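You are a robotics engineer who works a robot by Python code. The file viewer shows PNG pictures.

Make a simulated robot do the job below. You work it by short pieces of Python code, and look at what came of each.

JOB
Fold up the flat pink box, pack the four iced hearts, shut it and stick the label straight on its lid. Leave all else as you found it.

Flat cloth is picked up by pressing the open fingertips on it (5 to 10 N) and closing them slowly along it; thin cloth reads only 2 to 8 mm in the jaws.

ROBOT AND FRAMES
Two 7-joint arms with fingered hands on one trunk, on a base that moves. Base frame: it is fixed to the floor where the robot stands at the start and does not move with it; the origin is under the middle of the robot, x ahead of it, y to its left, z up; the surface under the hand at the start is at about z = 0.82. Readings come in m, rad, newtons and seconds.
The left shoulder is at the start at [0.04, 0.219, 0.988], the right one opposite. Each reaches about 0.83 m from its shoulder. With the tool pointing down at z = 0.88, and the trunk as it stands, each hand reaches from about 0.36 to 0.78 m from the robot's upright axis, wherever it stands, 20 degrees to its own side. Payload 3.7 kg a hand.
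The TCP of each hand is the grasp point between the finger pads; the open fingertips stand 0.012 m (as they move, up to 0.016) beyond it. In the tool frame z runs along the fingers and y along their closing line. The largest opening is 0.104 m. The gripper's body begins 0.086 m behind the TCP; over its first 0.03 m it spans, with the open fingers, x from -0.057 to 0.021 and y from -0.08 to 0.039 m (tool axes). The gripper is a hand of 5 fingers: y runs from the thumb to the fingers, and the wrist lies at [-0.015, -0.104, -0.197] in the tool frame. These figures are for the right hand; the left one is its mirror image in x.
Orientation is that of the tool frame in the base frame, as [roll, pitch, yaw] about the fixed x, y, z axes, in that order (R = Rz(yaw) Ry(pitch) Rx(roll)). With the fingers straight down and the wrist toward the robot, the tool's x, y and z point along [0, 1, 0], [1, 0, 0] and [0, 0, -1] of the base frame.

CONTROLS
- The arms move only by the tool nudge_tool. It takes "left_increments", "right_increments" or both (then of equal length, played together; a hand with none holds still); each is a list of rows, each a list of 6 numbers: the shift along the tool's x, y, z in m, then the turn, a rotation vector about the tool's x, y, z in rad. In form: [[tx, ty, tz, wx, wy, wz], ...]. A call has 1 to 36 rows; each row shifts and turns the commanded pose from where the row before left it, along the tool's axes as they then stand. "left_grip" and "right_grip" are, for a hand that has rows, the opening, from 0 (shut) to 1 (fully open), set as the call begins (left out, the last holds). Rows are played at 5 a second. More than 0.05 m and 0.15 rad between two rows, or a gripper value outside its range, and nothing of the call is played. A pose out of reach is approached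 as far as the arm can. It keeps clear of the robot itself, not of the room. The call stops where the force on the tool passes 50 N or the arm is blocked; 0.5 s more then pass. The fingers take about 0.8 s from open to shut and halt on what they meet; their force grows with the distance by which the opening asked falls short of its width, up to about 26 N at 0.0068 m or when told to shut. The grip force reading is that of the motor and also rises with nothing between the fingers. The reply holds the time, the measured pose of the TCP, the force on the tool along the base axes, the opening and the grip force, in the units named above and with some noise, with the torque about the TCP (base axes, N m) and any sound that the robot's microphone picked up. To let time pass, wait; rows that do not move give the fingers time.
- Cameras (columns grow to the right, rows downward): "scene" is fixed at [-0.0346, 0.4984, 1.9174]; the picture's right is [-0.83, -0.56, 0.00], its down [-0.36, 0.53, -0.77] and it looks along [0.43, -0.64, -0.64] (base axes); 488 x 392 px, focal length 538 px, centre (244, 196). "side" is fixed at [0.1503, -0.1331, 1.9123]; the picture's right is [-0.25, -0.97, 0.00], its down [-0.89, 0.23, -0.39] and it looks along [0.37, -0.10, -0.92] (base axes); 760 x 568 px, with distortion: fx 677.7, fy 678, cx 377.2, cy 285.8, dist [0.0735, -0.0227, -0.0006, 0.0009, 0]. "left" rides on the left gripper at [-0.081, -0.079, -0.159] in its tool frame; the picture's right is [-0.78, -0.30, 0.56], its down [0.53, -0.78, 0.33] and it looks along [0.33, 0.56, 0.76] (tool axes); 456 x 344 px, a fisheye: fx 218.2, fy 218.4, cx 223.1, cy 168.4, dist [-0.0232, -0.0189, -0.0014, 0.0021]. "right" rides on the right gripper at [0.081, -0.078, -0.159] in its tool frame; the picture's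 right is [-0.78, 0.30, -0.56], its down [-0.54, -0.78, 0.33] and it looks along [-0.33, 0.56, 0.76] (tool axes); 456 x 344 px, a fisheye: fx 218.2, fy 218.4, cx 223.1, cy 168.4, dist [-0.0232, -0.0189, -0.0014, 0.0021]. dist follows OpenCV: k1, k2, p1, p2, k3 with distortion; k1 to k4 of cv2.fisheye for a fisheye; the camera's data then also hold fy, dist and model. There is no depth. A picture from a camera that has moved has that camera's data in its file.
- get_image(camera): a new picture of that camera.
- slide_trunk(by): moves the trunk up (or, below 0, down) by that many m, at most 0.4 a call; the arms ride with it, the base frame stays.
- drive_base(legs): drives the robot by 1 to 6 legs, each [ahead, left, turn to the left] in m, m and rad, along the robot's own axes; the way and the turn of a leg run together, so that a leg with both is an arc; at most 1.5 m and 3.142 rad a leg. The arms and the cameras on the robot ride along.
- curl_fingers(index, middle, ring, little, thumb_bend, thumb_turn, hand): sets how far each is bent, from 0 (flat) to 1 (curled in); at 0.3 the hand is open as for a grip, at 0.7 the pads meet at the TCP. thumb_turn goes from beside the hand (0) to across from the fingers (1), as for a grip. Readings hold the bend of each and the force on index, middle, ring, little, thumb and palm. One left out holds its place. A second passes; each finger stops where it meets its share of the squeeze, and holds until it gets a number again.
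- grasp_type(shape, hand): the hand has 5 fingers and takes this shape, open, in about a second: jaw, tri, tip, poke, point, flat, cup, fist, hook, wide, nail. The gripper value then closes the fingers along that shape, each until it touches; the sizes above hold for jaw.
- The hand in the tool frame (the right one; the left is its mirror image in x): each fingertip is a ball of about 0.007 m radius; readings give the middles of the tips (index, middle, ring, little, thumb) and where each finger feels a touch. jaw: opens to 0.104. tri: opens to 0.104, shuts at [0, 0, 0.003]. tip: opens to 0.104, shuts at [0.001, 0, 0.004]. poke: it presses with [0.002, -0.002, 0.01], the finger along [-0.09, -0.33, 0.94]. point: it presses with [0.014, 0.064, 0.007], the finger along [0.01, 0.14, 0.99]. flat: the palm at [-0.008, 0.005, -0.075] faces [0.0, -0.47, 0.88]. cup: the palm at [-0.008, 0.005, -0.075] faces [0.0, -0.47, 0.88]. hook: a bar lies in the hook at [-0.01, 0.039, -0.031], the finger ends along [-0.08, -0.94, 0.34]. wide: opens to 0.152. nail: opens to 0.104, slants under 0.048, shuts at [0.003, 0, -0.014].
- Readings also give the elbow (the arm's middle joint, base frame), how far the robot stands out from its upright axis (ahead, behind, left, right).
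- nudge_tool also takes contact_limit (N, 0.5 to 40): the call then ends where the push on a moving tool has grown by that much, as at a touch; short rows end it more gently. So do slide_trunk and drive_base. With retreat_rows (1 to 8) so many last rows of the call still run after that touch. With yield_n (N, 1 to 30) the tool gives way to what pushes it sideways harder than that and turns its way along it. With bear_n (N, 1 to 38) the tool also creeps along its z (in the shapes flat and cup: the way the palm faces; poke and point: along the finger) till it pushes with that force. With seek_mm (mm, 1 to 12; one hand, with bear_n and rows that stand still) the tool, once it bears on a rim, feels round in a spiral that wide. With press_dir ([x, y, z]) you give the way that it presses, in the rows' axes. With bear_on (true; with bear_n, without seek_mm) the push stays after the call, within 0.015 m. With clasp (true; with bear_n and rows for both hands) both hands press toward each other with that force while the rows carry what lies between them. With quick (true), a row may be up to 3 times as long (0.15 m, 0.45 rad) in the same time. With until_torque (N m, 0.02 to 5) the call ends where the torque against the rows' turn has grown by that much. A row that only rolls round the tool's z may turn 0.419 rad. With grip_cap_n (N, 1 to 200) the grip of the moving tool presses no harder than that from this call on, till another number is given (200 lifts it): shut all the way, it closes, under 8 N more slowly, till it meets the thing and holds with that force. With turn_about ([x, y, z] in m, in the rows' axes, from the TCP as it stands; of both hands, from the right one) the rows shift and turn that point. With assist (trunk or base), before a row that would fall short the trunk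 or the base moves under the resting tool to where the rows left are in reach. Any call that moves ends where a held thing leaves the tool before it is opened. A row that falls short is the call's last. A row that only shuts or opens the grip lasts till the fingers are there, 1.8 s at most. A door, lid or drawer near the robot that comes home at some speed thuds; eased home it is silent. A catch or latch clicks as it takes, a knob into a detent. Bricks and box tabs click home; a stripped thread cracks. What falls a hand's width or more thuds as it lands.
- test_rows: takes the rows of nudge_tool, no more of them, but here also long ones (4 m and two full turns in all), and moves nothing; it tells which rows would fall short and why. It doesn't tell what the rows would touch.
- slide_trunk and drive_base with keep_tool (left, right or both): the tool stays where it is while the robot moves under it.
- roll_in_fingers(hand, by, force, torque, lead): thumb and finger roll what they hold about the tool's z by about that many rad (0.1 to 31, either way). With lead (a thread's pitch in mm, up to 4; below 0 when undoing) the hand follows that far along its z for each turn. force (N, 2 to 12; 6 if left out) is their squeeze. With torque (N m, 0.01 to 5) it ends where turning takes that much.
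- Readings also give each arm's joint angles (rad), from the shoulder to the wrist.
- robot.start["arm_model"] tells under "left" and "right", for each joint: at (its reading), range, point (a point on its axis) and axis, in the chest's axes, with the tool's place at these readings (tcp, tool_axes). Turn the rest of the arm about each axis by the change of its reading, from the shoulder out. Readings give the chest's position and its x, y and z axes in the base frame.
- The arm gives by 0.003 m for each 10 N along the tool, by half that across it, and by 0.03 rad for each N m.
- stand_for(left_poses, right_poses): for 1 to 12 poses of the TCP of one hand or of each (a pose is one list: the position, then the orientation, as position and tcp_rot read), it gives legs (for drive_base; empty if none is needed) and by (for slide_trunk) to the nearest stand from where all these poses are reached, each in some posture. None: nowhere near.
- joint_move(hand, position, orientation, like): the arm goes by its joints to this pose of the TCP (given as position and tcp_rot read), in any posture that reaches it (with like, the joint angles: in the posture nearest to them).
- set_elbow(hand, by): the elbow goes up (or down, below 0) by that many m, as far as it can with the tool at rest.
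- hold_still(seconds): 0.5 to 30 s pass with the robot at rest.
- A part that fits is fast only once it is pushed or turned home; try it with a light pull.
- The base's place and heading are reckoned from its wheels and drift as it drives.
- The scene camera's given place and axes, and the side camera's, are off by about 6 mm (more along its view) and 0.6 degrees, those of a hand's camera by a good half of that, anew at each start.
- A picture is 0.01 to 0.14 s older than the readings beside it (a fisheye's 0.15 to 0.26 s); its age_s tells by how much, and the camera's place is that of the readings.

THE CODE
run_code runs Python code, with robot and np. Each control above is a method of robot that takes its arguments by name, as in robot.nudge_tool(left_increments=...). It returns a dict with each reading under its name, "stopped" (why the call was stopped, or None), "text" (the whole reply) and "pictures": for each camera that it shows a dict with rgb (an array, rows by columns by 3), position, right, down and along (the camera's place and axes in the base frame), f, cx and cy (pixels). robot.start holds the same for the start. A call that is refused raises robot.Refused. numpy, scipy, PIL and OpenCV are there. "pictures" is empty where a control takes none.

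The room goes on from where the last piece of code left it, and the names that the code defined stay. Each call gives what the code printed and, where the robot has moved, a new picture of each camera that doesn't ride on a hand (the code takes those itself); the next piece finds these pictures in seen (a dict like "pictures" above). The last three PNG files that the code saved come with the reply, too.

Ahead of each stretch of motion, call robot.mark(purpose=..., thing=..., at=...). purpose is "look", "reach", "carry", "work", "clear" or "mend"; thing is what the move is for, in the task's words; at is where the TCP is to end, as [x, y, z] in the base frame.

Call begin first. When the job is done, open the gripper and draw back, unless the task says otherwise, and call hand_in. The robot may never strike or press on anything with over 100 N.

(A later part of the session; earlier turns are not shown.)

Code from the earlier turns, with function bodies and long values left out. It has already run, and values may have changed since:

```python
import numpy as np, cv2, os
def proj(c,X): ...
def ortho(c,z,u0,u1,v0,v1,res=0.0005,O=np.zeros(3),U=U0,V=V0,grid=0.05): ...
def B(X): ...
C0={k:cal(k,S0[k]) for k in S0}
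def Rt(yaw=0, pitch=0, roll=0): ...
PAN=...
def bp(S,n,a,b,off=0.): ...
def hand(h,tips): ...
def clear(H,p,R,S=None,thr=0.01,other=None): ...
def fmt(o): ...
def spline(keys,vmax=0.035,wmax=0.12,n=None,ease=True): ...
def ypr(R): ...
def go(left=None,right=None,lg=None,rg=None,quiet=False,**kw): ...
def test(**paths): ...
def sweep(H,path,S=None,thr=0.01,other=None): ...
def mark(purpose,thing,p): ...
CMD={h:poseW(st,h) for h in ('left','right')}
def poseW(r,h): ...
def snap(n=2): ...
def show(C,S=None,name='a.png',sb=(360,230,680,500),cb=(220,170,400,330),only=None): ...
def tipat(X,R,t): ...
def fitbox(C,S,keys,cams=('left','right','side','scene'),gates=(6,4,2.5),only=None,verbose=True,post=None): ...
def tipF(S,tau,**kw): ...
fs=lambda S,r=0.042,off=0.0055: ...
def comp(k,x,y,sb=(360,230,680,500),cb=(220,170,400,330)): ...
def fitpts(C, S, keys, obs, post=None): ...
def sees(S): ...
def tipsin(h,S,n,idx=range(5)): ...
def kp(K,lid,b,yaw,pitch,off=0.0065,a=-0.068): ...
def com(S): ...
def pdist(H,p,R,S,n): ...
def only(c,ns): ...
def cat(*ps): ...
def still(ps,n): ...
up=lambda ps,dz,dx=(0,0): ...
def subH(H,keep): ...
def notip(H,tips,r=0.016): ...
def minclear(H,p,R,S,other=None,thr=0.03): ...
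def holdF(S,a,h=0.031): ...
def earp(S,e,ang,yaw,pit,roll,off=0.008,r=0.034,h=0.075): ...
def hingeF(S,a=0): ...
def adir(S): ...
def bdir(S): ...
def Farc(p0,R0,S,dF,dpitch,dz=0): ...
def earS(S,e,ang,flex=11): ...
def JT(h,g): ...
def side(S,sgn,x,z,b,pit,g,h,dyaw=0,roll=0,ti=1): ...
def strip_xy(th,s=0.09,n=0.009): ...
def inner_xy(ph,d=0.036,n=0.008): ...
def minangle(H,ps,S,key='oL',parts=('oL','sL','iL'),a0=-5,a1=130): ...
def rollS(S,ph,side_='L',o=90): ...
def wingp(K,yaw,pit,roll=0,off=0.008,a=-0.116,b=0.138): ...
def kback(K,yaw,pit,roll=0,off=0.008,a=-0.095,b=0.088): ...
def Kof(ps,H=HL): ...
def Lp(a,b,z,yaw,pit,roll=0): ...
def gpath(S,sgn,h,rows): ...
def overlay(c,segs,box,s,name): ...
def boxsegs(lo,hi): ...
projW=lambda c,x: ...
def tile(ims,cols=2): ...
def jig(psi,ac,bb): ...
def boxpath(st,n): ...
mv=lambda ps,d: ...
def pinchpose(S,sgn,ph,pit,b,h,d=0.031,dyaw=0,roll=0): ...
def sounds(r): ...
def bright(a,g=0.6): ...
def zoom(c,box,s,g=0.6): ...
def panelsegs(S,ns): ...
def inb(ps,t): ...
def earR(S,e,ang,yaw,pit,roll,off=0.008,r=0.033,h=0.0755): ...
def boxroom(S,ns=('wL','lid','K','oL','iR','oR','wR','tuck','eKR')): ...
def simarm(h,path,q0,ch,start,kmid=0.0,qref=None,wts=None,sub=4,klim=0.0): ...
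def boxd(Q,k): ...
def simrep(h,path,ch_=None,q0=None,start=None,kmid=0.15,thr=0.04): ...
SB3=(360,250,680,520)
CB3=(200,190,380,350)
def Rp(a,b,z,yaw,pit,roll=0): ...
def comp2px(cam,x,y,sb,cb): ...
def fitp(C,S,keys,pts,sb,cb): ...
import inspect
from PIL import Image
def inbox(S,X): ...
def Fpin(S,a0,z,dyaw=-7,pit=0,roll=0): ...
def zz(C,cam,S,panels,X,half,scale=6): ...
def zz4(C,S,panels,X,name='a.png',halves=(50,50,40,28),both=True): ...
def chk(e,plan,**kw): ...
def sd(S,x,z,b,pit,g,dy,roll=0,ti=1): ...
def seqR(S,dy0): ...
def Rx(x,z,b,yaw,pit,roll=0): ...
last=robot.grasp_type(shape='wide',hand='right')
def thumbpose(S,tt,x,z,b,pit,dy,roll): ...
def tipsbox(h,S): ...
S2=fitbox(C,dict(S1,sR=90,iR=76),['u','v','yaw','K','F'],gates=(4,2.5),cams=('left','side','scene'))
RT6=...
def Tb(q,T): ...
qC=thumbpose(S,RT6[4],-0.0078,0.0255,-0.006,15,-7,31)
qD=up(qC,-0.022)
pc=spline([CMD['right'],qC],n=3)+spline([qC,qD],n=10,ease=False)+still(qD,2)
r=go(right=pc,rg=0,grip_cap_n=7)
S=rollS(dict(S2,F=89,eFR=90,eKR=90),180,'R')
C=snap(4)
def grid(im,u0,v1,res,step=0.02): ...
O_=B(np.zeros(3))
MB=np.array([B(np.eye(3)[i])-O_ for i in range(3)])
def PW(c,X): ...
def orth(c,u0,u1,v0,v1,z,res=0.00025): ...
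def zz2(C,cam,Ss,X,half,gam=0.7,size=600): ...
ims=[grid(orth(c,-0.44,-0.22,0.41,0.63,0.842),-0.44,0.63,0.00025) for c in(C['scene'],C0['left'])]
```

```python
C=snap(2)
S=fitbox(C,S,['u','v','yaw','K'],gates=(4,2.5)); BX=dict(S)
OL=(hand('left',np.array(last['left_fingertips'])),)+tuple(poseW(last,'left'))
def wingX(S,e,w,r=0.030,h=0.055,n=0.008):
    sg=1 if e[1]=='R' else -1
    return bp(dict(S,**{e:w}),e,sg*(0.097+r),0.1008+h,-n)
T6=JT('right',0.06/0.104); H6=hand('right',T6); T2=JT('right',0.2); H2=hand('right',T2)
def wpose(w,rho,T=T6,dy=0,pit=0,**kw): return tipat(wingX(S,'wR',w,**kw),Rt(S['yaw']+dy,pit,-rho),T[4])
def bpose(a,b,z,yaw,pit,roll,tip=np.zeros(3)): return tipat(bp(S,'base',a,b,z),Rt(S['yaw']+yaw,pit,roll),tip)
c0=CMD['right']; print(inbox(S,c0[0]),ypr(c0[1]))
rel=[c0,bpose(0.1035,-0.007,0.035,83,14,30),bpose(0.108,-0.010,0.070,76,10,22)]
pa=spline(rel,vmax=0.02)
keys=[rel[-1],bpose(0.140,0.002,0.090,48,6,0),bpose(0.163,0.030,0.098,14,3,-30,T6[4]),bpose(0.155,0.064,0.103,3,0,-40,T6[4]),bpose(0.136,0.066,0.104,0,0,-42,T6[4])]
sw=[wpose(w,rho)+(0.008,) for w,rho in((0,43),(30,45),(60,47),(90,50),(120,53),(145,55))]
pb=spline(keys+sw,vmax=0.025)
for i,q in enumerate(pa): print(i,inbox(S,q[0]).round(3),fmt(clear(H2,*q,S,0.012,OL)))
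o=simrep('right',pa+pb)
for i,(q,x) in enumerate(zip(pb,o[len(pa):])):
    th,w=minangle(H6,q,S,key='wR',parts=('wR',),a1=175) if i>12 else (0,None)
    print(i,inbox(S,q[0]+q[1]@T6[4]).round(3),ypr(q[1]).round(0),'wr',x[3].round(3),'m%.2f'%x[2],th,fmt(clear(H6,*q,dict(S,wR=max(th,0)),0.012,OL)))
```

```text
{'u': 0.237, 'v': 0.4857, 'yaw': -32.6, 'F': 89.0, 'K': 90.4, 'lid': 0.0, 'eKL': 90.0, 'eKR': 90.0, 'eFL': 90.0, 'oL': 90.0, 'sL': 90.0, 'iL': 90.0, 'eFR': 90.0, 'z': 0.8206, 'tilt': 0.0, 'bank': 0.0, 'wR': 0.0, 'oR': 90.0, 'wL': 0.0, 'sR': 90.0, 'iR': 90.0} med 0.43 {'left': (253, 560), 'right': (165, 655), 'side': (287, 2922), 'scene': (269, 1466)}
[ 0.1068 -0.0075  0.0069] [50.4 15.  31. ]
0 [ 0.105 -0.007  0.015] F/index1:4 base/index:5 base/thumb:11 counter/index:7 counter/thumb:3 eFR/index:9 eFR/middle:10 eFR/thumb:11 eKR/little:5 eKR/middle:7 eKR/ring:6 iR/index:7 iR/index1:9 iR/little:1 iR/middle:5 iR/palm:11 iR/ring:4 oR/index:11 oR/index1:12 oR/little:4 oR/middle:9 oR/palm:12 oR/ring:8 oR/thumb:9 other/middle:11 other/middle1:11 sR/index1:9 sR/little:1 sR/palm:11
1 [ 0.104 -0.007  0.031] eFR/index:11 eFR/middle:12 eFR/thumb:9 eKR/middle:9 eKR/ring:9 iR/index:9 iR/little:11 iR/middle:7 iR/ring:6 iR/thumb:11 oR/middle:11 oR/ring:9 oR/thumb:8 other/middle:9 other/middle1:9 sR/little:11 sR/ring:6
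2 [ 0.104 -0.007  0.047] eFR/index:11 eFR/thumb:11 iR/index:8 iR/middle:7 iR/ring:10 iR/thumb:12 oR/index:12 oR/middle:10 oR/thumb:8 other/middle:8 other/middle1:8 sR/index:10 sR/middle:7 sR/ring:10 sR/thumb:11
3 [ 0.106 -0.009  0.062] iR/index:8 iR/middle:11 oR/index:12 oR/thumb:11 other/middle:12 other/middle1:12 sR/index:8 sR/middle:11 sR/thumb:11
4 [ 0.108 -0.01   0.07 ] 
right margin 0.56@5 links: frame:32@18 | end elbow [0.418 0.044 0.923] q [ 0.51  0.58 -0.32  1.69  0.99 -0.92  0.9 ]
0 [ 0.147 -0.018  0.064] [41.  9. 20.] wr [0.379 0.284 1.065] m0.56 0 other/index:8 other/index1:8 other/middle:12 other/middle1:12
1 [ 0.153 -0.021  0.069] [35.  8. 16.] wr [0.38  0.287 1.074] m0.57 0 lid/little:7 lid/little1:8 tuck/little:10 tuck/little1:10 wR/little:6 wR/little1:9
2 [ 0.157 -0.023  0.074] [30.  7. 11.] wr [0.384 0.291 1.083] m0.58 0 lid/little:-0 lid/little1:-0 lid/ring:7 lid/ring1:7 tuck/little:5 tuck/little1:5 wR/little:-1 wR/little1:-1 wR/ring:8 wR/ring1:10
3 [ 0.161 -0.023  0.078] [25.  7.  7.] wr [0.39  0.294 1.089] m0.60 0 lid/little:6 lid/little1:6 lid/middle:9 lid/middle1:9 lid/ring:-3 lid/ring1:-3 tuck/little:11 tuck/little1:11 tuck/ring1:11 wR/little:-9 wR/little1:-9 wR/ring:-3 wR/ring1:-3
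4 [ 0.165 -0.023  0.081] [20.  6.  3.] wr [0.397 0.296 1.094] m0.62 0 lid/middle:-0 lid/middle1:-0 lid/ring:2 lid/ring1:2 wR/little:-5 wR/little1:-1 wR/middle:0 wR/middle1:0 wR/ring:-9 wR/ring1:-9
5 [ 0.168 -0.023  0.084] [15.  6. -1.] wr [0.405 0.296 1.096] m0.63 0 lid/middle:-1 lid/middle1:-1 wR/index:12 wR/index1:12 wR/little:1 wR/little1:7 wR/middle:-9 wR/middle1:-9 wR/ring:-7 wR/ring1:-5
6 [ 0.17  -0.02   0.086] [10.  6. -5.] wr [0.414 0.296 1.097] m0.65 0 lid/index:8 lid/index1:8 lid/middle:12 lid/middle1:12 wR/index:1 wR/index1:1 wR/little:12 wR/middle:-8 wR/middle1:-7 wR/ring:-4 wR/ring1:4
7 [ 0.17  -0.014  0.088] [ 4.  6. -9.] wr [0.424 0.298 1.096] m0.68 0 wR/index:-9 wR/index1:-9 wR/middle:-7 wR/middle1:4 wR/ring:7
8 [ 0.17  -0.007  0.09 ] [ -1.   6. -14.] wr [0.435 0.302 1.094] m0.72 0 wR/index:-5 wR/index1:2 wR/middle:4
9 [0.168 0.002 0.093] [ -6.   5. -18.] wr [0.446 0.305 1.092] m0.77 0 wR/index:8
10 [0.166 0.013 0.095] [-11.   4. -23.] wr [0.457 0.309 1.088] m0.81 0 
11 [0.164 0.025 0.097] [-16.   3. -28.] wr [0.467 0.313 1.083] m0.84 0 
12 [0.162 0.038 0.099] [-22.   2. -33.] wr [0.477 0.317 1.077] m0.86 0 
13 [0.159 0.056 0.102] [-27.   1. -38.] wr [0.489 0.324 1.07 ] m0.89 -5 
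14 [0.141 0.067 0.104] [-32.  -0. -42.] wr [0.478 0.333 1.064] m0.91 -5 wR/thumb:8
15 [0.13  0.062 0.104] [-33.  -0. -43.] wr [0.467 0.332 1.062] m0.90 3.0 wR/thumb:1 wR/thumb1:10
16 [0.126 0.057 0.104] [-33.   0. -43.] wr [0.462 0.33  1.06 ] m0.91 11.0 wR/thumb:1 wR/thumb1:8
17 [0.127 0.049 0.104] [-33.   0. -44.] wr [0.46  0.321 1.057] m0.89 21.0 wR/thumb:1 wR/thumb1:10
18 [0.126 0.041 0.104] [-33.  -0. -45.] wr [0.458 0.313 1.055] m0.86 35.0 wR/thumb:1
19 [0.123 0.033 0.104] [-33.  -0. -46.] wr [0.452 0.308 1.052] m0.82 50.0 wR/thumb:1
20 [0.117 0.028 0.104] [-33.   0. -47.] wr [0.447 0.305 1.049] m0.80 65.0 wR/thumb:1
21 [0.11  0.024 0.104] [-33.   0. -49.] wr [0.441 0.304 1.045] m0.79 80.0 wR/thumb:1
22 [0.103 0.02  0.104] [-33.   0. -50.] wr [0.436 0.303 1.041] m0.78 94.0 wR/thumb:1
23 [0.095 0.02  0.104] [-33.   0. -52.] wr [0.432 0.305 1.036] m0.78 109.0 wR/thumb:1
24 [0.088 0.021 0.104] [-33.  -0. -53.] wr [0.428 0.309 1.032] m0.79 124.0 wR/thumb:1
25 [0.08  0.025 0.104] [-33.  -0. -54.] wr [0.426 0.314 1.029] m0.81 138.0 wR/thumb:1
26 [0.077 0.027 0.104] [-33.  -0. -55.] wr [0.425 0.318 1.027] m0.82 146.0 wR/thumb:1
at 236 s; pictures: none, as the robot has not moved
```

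```python
rel=[c0,bpose(0.1055,-0.007,0.035,83,14,30),bpose(0.112,-0.014,0.068,76,10,22)]
pa=spline(rel,vmax=0.02)
keys=[rel[-1],bpose(0.128,-0.008,0.088,50,6,2,T6[0]),bpose(0.162,0.030,0.098,22,3,-22,T6[0]),bpose(0.164,0.025,0.102,4,0,-37,T6[4]),bpose(0.156,0.062,0.104,0,0,-41,T6[4]),bpose(0.137,0.067,0.104,0,0,-42,T6[4])]
pb=spline(keys+sw,vmax=0.025)
o=simrep('right',pa+pb)
for i,(q,x) in enumerate(zip(pb,o[len(pa):])):
    if i<18: print(i,inbox(S,q[0]+q[1]@T6[4]).round(3),ypr(q[1]).round(0),'wr',x[3].round(3),'m%.2f'%x[2],fmt(clear(H6,*q,S,0.014,OL)))
print(len(pb))
for w,q in zip((0,30,60,90,120,145),sw): print(w,fmt(clear(H6,*q[:2],dict(S,wR=w),0.02,OL)))
T0=JT('right',0.04)
qf=wpose(178,56,T0,r=0.028,n=0.0075); print(inbox(S,qf[0]+T0@qf[1].T).round(4).tolist(),fmt(clear(hand('right',T0),*qf,dict(S,wR=178),0.02,OL)))
test(right=pa+pb)
```

```text
right margin 0.49@8 links: frame:35@20 | end elbow [0.418 0.044 0.923] q [ 0.51  0.58 -0.32  1.69  0.99 -0.92  0.9 ]
0 [ 0.154 -0.025  0.062] [41.  9. 20.] wr [0.381 0.275 1.063] m0.53 other/index:14 other/index1:14 other/middle:14 other/middle1:14
1 [ 0.164 -0.034  0.068] [36.  9. 16.] wr [0.383 0.269 1.073] m0.51 
2 [ 0.174 -0.042  0.072] [30.  8. 12.] wr [0.387 0.265 1.081] m0.49 
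3 [ 0.181 -0.047  0.076] [25.  7.  8.] wr [0.392 0.262 1.087] m0.49 
4 [ 0.186 -0.05   0.08 ] [20.  6.  4.] wr [0.399 0.261 1.092] m0.50 wR/little:13 wR/little1:14
5 [ 0.19  -0.05   0.083] [15.  6.  0.] wr [0.406 0.261 1.095] m0.51 wR/ring:10 wR/ring1:10
6 [ 0.192 -0.049  0.085] [10.  5. -4.] wr [0.415 0.262 1.097] m0.53 wR/middle:11 wR/middle1:11 wR/ring:8 wR/ring1:8
7 [ 0.193 -0.047  0.087] [ 5.  5. -8.] wr [0.424 0.262 1.097] m0.56 wR/middle:5 wR/middle1:5
8 [ 0.194 -0.045  0.089] [ -0.   4. -13.] wr [0.434 0.262 1.095] m0.58 wR/middle:9 wR/middle1:9
9 [ 0.194 -0.041  0.091] [ -5.   4. -17.] wr [0.444 0.261 1.093] m0.60 wR/index:13 wR/index1:13
10 [ 0.194 -0.037  0.093] [-10.   3. -22.] wr [0.452 0.258 1.09 ] m0.62 
11 [ 0.189 -0.027  0.095] [-16.   2. -26.] wr [0.458 0.261 1.086] m0.65 
12 [ 0.179 -0.008  0.098] [-22.   1. -31.] wr [0.464 0.273 1.08 ] m0.71 
13 [0.168 0.015 0.101] [-27.   0. -35.] wr [0.47  0.289 1.075] m0.78 
14 [0.161 0.038 0.103] [-30.  -0. -39.] wr [0.478 0.304 1.07 ] m0.86 
15 [0.156 0.062 0.104] [-33.  -0. -41.] wr [0.486 0.321 1.065] m0.94 wR/thumb:12
16 [0.135 0.066 0.104] [-33.   0. -42.] wr [0.473 0.334 1.063] m0.93 wR/thumb:5
17 [0.129 0.061 0.104] [-33.  -0. -43.] wr [0.466 0.332 1.061] m0.91 wR/thumb:-2 wR/thumb1:9
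29
0 wR/thumb:-5 wR/thumb1:7
30 wR/thumb:0 wR/thumb1:13
60 wR/thumb:0
90 wR/thumb:0
120 wR/thumb:0
145 lid/thumb:16 wR/thumb:0
[[0.0651, 0.0614, 0.1087], [0.0746, 0.0614, 0.0945], [0.0869, 0.0624, 0.0835], [0.1054, 0.0642, 0.0779], [0.0693, 0.0423, 0.1042]] lid/index:3 lid/little:8 lid/middle:3 lid/ring:4 lid/thumb:1 lid/thumb1:17 wR/index:4 wR/little:8 wR/middle:4 wR/ring:4 wR/thumb:-0 wR/thumb1:17
test: every row is in reach
right fingertips at the last pose, as now bent (base frame): [[0.407, -0.453, 0.929], [0.402, -0.459, 0.913], [0.394, -0.469, 0.901], [0.378, -0.482, 0.894], [0.392, -0.443, 0.922]]
at 236 s; pictures: scene, side
```

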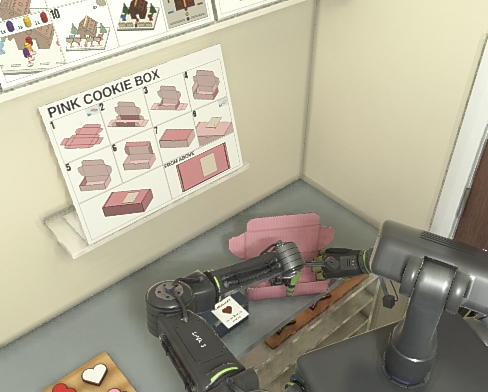

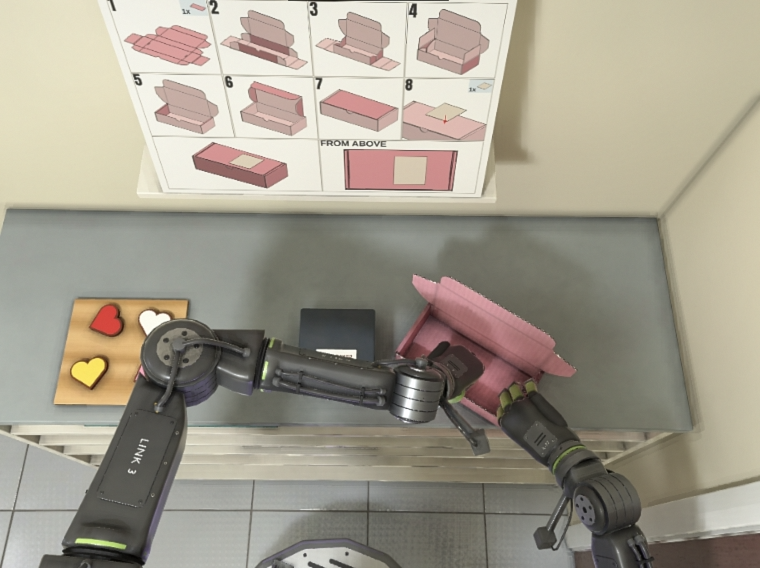

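```python
keys=[rel[-1],bpose(0.132,-0.010,0.088,50,6,2,T6[0]),bpose(0.167,0.028,0.098,22,3,-22,T6[0]),bpose(0.166,0.025,0.102,4,0,-37,T6[4]),bpose(0.157,0.063,0.104,0,0,-41,T6[4]),bpose(0.137,0.069,0.104,0,0,-42,T6[4])]
pb=spline(keys,vmax=0.025)
sweep(H6,pb,S,0.012,OL)
mark('clear','flat pink box',rel[-1][0])
r=go(right=still(c0,1)+pa,rg=0.125,grip_cap_n=200,quiet=True)
if r['stopped'] is None:
    mark('reach','flat pink box',pb[-1][0])
    r=go(right=pb,rg=0.06/0.152)
print(last['right_fingertips'])
C=snap(2)
S1=fitbox(C,S,['u','v','yaw','K','lid','wR'],gates=(4,2.5))
show(C,S1,'a.png',SB3,CB3)
```

```text
clear(17 rows): wR/middle:9@7 wR/middle1:9@7 wR/ring:12@5 wR/ring1:12@5 wR/thumb:8@16
t=239.5 stopped=None
  right p [0.3218 0.4144 0.8872] ypr [43.4  9.9 21.9] dcmd [-2.   0.9 -1.4] F [-0.3  0.8 -0.2] w 0.0174 ff [0.1, 0.0, 0.0, 0.1, 0.0, 0.1] elb [0.45  0.019 0.945] m0.53 sw50
  > left_touch: [[-0.0062, 0.0011, 0.0052], [0.0102, -0.0023, 0.0038], [0.0263, -0.0065, 0.0008], -, [0.0007, -0.0029, 0.0018]] | right joints allow a turn about the tool's z of: [1.92, -2.967] | stops so far: 1
t=244.1 stopped=None
  left p [0.2161 0.4419 0.8446] ypr [-43.7  -4.6   0.9] dcmd [-2.   0.3  0.5] F [-1.9  2.   7. ] w 0.0001 ff [20.4, 2.2, 1.5, 0.0, 23.1, 0.0] elb [-0.151  0.418  1.094] m0.63 sw89
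  right p [0.41   0.4992 0.9259] ypr [-32.9  -0.1 -42.3] dcmd [-1.2 -1.5 -0.5] F [ 0.8 -0.2 -0.4] w 0.0606 ff [0.0, 0.0, 0.0, 0.0, 0.2, 0.0] elb [0.41  0.086 0.931] m0.79 sw29
  > left_touch: [[-0.0067, 0.0012, 0.0046], [0.0101, -0.0038, 0.0041], [0.0264, -0.0056, 0.0009], -, [0.001, -0.0024, 0.0025]] | right joints allow a turn about the tool's z of: [2.094, -1.571] | stops so far: 1
[[0.0064, 0.0372, 0.0041], [-0.0114, 0.0375, 0.0037], [-0.0268, 0.0386, 0.0018], [-0.0421, 0.0402, -0.0126], [0.0001, -0.0385, 0.0025]]
{'u': 0.2395, 'v': 0.4849, 'yaw': -32.8, 'F': 89.0, 'K': 92.8, 'lid': -2.9, 'eKL': 90.0, 'eKR': 90.0, 'eFL': 90.0, 'oL': 90.0, 'sL': 90.0, 'iL': 90.0, 'eFR': 90.0, 'z': 0.8206, 'tilt': 0.0, 'bank': 0.0, 'wR': -5.5, 'oR': 90.0, 'wL': 0.0, 'sR': 90.0, 'iR': 90.0} med 0.64 {'left': (430, 677), 'right': (113, 209), 'side': (349, 3024), 'scene': (277, 1416)}
at 244 s; pictures: scene, side, a.png
```

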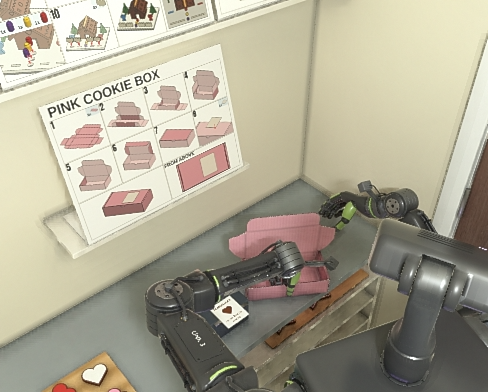

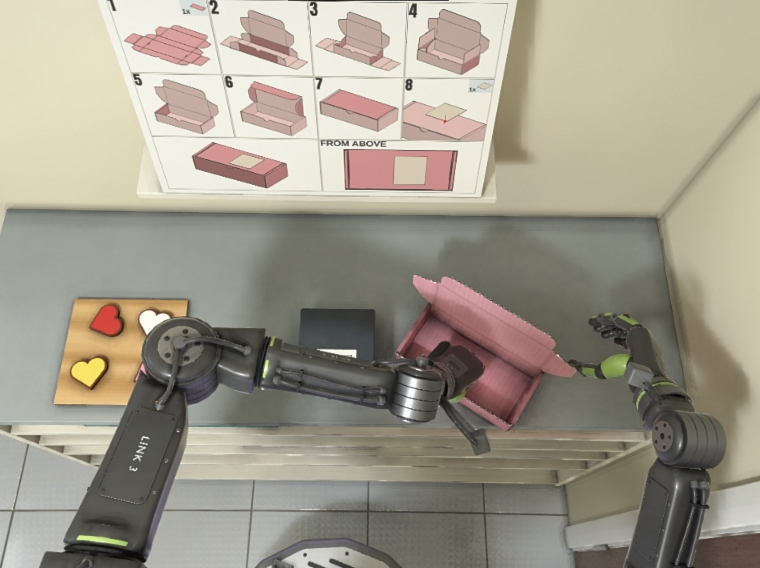

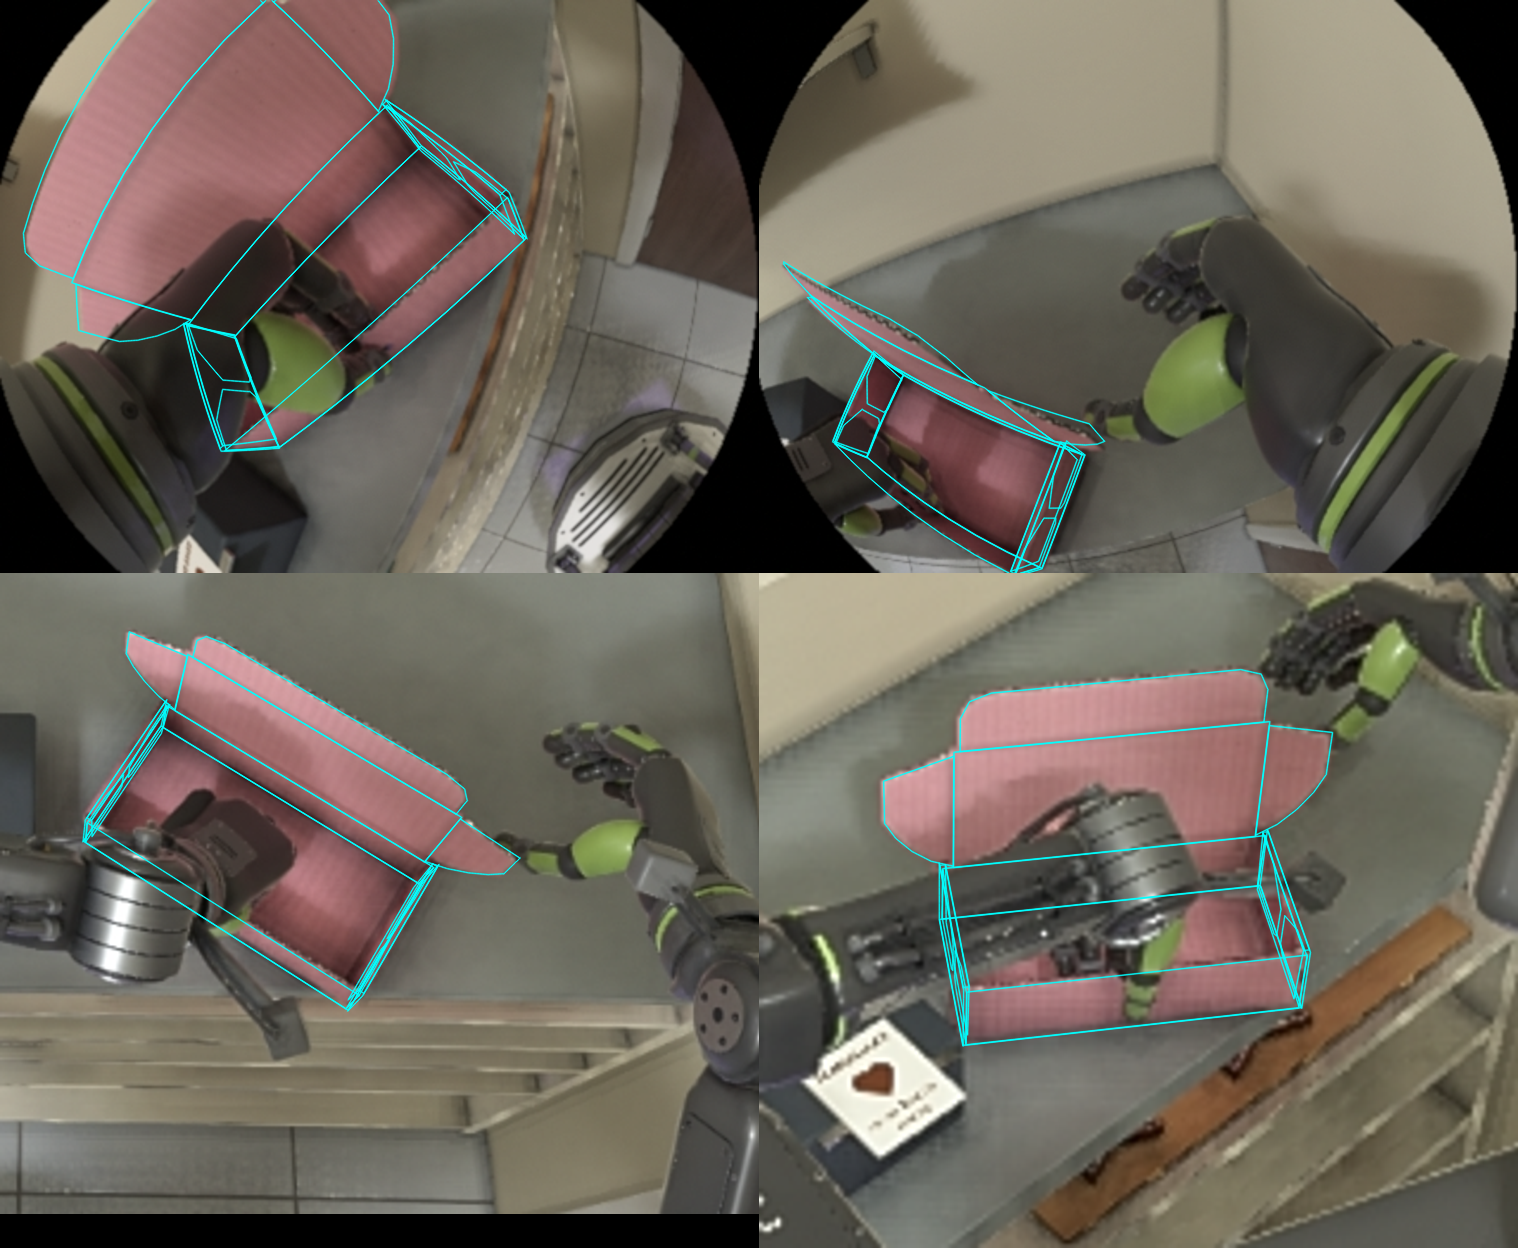

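```python
S=dict(S,u=0.2385,v=0.4853,yaw=-32.7,K=90.6); BX=dict(S)
T6=np.array(last['right_fingertips']); H6=hand('right',T6)
sw=[wpose(w,rho,T6,r=0.029,h=0.052)+(0.008,) for w,rho in((0,43),(30,45),(60,47),(100,50))]
pc=spline([CMD['right']]+sw,vmax=0.008)
mark('work','flat pink box',pc[-1][0])
r=go(right=pc)
C=snap(2)
S1=fitbox(C,dict(S,wR=100),['u','v','yaw','lid','wR'],gates=(8,6,4,2.5))
show(C,S1,'a.png',SB3,CB3)
```

```text
t=246.6 stopped=None
  left p [0.2157 0.4432 0.8446] ypr [-43.6  -4.6   0.9] dcmd [-2.4  1.6  0.5] F [-0.5  1.   7.2] w 0.0001 ff [19.9, 2.2, 1.6, 0.0, 22.3, 0.0] elb [-0.154  0.416  1.093] m0.63 sw89
  right p [0.3537 0.4786 0.9223] ypr [-32.6   0.1 -50.3] dcmd [-2.3 -1.3 -0.8] F [ 0.4 -0.5  0.2] w 0.0615 ff [0.1, 0.0, 0.0, 0.1, 0.8, 0.1] elb [0.387 0.055 0.895] m0.76 sw27
  > left_touch: [[-0.0063, -0.0006, 0.004], [0.0096, -0.0033, 0.0044], [0.0256, -0.0057, 0.0005], -, [0.0008, -0.0036, 0.0017]] | right_touch: [-, -, -, -, [0.004, -0.0453, 0.0112]] | right joints allow a turn about the tool's z of: [2.793, -2.269] | stops so far: 1
{'u': 0.2407, 'v': 0.4859, 'yaw': -32.2, 'F': 89.0, 'K': 90.6, 'lid': 2.4, 'eKL': 90.0, 'eKR': 90.0, 'eFL': 90.0, 'oL': 90.0, 'sL': 90.0, 'iL': 90.0, 'eFR': 90.0, 'z': 0.8206, 'tilt': 0.0, 'bank': 0.0, 'wR': 105.9, 'oR': 90.0, 'wL': 0.0, 'sR': 90.0, 'iR': 90.0} med 0.48 {'left': (385, 507), 'right': (167, 245), 'side': (292, 2945), 'scene': (243, 1380)}
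at 247 s; pictures: scene, side, a.png
```

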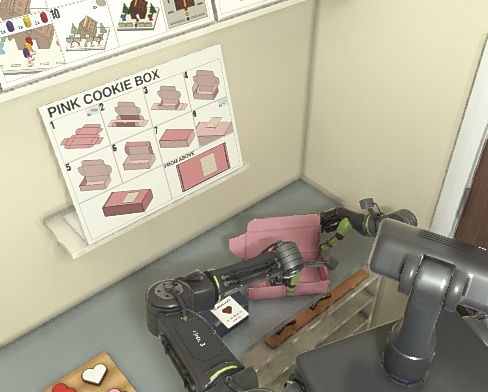

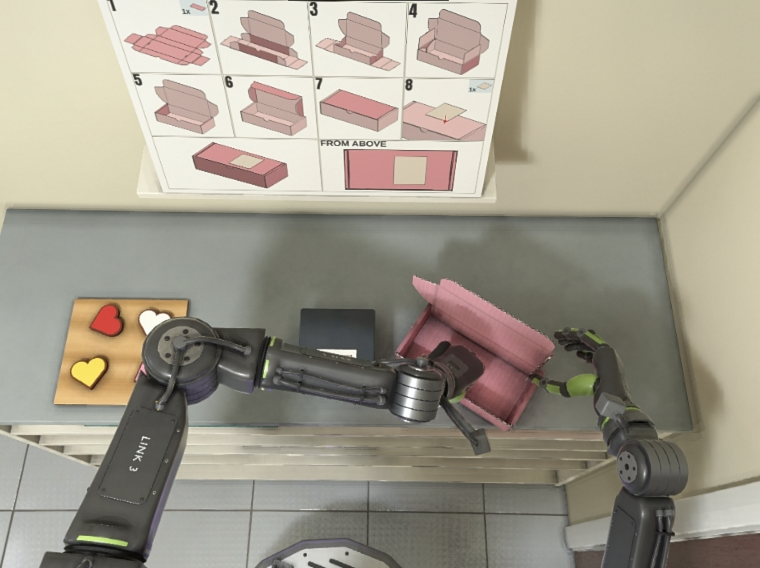

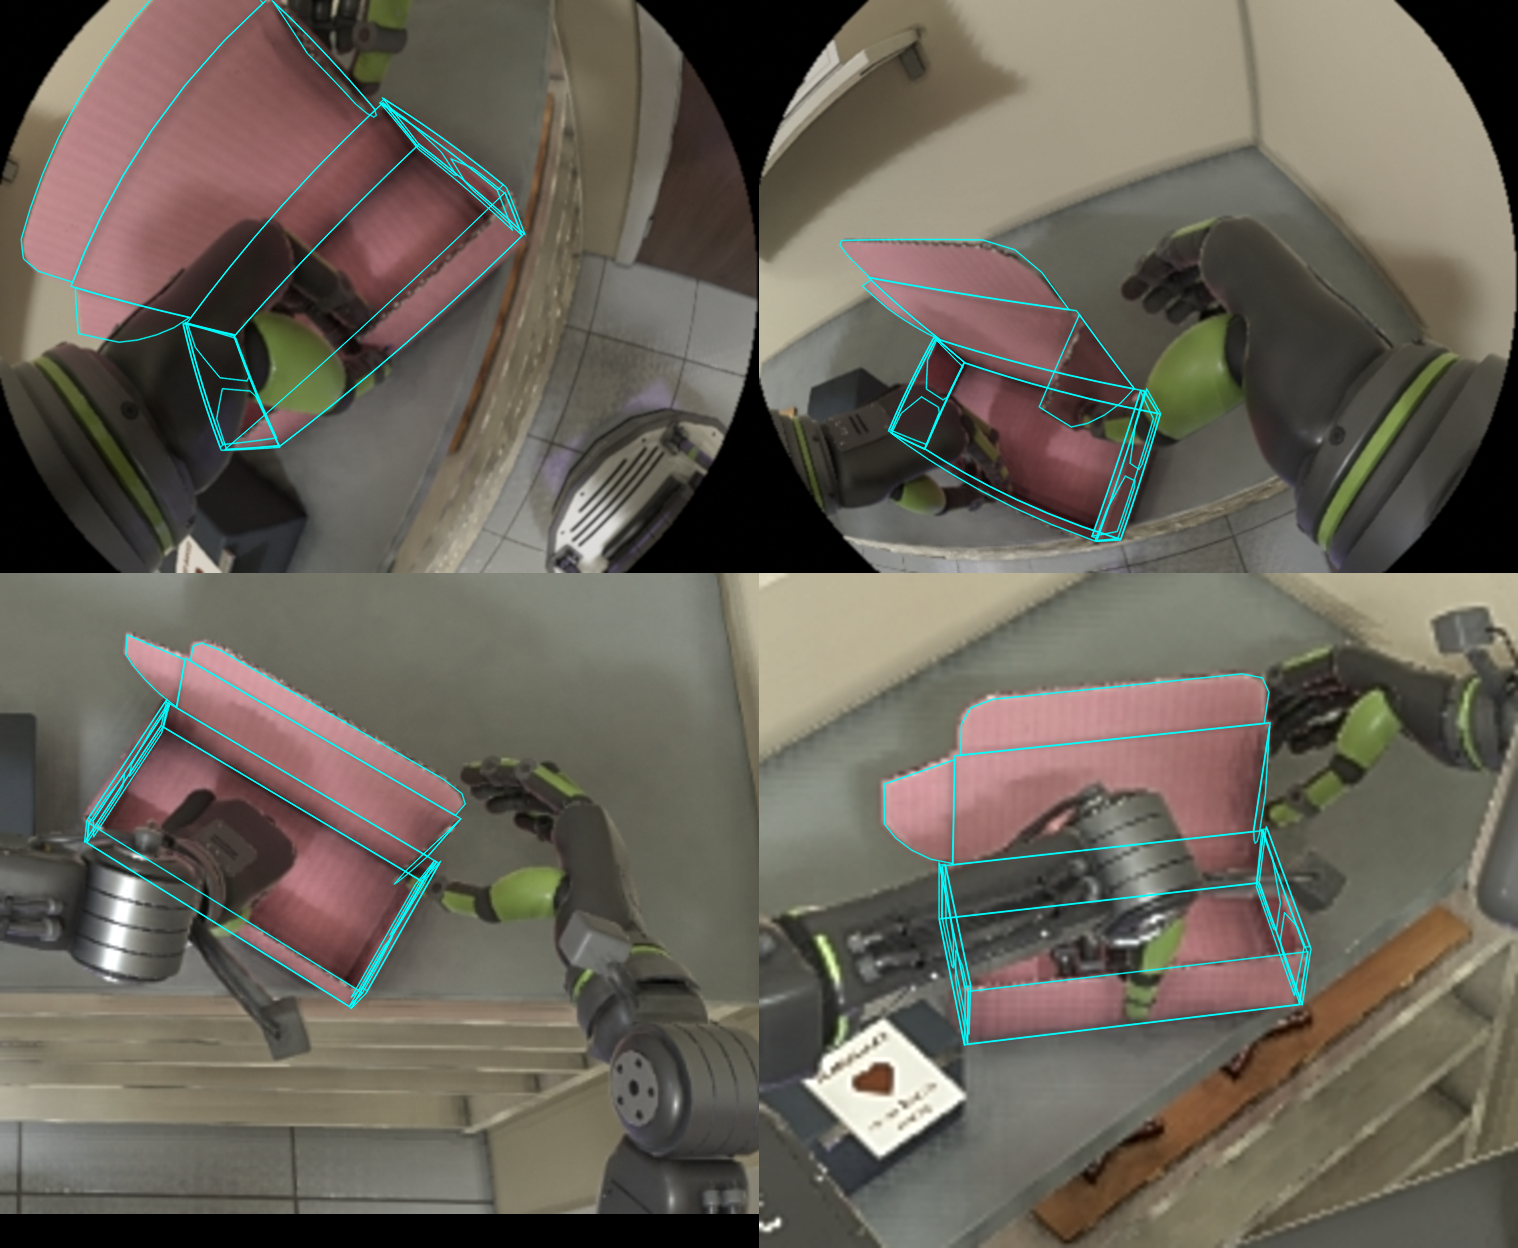

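```python
S=dict(S,u=0.2395,v=0.4856,yaw=-32.5); BX=dict(S)
sw=[wpose(w,rho,T6,r=0.029,h=0.052) for w,rho in((130,53),(158,55),(182,56))]
pc=spline([CMD['right']]+sw,vmax=0.008)
print(fmt(clear(H6,*sw[-1],dict(S,wR=176),0.02,OL)))
mark('work','flat pink box',pc[-1][0])
r=go(right=pc)
C=snap(2)
S1=fitbox(C,dict(S,wR=175),['u','v','yaw','lid'],gates=(6,4,2.5))
X=bp(S,'base',0.08,0.04,0.10)
Ss=[(S1,['wR','lid'],(0,255,255))]
Image.fromarray(np.vstack([np.hstack([zz2(C,c,s_,X,h,size=500) for c,h in(('right',60),('side',36),('scene',26))]) for s_ in (Ss,[])])).save('a.png')
```

```text
lid/thumb:-1 lid/thumb1:5 tuck/thumb:18 tuck/thumb1:13 wR/thumb:-3 wR/thumb1:5
t=248.7 stopped=None
  left p [0.2154 0.4431 0.8445] ypr [-43.7  -4.6   0.9] dcmd [-2.7  1.5  0.4] F [-1.2  0.8  7.4] w 0.0001 ff [19.8, 2.7, 1.2, 0.1, 22.8, 0.0] elb [-0.154  0.416  1.093] m0.63 sw89
  right p [0.3407 0.5164 0.9222] ypr [-32.6  -0.1 -55.9] dcmd [-1.7 -0.8 -0.9] F [ 0.3 -0.8 -0.5] w 0.0597 ff [0.1, 0.1, 0.0, 0.0, 0.9, 0.0] elb [0.369 0.084 0.895] m0.77 sw23
  > left_touch: [[-0.0074, 0.0008, 0.0039], [0.0097, -0.0024, 0.0042], [0.026, -0.0064, 0.0004], -, [0.0009, -0.0031, 0.0023]] | right_touch: [-, -, -, -, [0.0, -0.0321, 0.0045]] | right joints allow a turn about the tool's z of: [2.269, -1.745] | stops so far: 1
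{'u': 0.2399, 'v': 0.484, 'yaw': -33.0, 'F': 89.0, 'K': 90.6, 'lid': -5.2, 'eKL': 90.0, 'eKR': 90.0, 'eFL': 90.0, 'oL': 90.0, 'sL': 90.0, 'iL': 90.0, 'eFR': 90.0, 'z': 0.8206, 'tilt': 0.0, 'bank': 0.0, 'wR': 175.0, 'oR': 90.0, 'wL': 0.0, 'sR': 90.0, 'iR': 90.0} med 0.51 {'left': (418, 520), 'right': (163, 309), 'side': (254, 2964), 'scene': (252, 1386)}
at 249 s; pictures: scene, side, a.png
```

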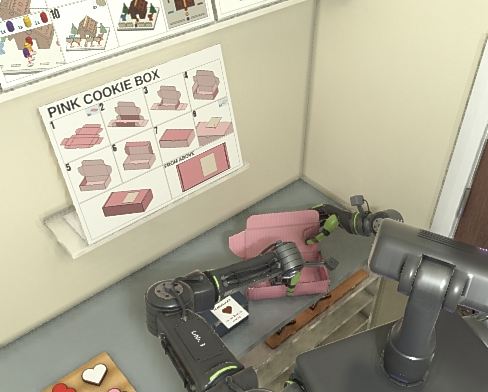

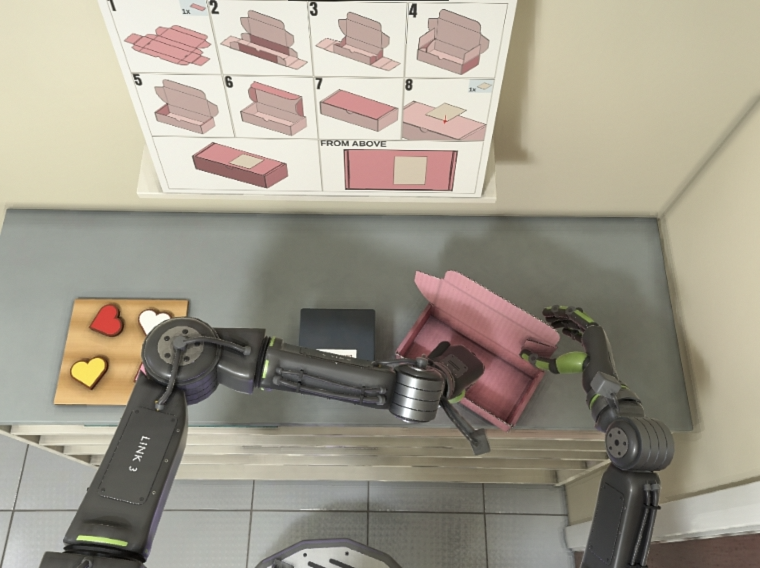

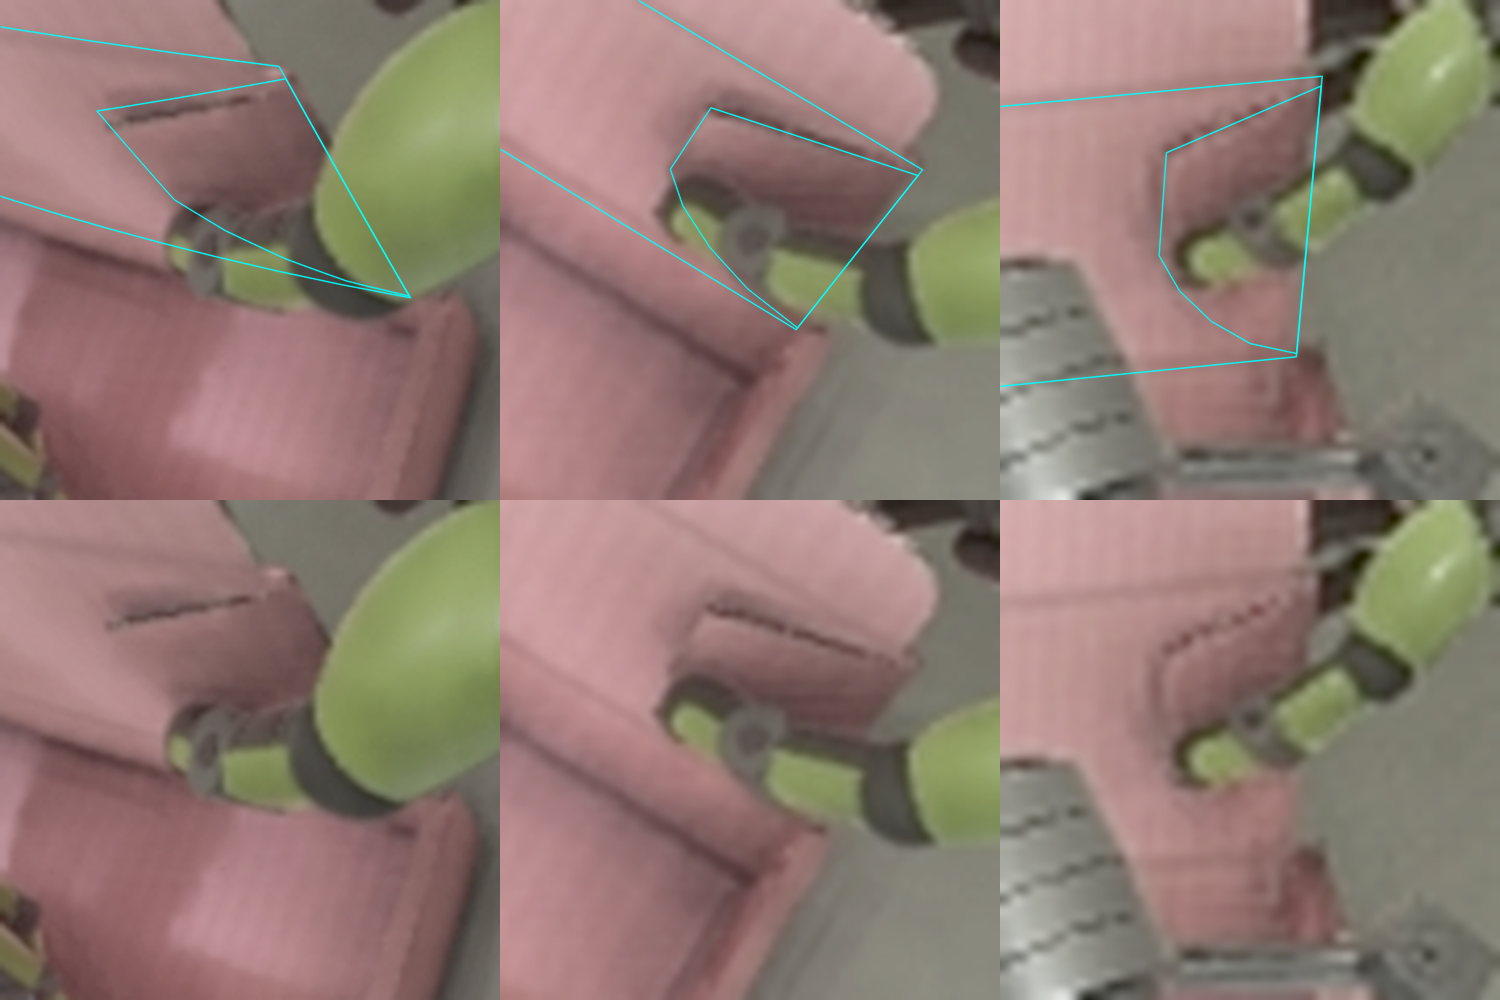

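```python
q0=mv(CMD['right'],0.0035*bdir(S))
bk=[wpose(w,rho,T6,r=0.029,h=0.052) for w,rho in((160,55),(130,53),(100,50),(80,48))]
qx=bpose(0.135,0.018,0.104,0,0,-45,T6[4])
pc=spline([CMD['right'],q0],n=2)+spline([q0]+bk+[qx],vmax=0.009)
mark('work','flat pink box',qx[0])
r=go(right=pc)
C=snap(2)
S1=fitbox(C,dict(S,wR=90),['u','v','yaw','lid','wR'],gates=(8,6,4,2.5))
X=bp(S,'base',0.09,0.03,0.10)
Ss=[(S1,['wR','lid','iR'],(0,255,255))]
Image.fromarray(np.vstack([np.hstack([zz2(C,c,s_,X,h,size=500) for c,h in(('right',60),('side',36),('scene',26))]) for s_ in (Ss,[])])).save('a.png')
```

```text
t=251.8 stopped=None
  left p [0.2155 0.4431 0.8445] ypr [-43.7  -4.7   0.9] dcmd [-2.6  1.4  0.4] F [-1.6  0.7  7.4] w 0.0001 ff [19.7, 2.4, 1.0, 0.0, 22.7, 0.0] elb [-0.154  0.416  1.093] m0.63 sw89
  right p [0.3836 0.4585 0.9237] ypr [-32.5   0.1 -45.3] dcmd [-1.6 -1.2 -2.6] F [-0.1  0.1 -0.2] w 0.0591 ff [0.0, 0.0, 0.0, 0.1, 0.0, 0.0] elb [0.405 0.043 0.907] m0.74 sw30
  > left_touch: [[-0.0076, 0.0006, 0.0042], [0.0096, -0.0028, 0.0038], [0.0256, -0.0066, 0.002], -, [0.0006, -0.0023, 0.0018]] | right joints allow a turn about the tool's z of: [2.793, -2.269] | stops so far: 1
{'u': 0.2403, 'v': 0.4841, 'yaw': -33.2, 'F': 89.0, 'K': 90.6, 'lid': -5.8, 'eKL': 90.0, 'eKR': 90.0, 'eFL': 90.0, 'oL': 90.0, 'sL': 90.0, 'iL': 90.0, 'eFR': 90.0, 'z': 0.8206, 'tilt': 0.0, 'bank': 0.0, 'wR': 92.0, 'oR': 90.0, 'wL': 0.0, 'sR': 90.0, 'iR': 90.0} med 0.38 {'left': (507, 618), 'right': (212, 266), 'side': (281, 2997), 'scene': (296, 1385)}
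at 252 s; pictures: scene, side, a.png
```

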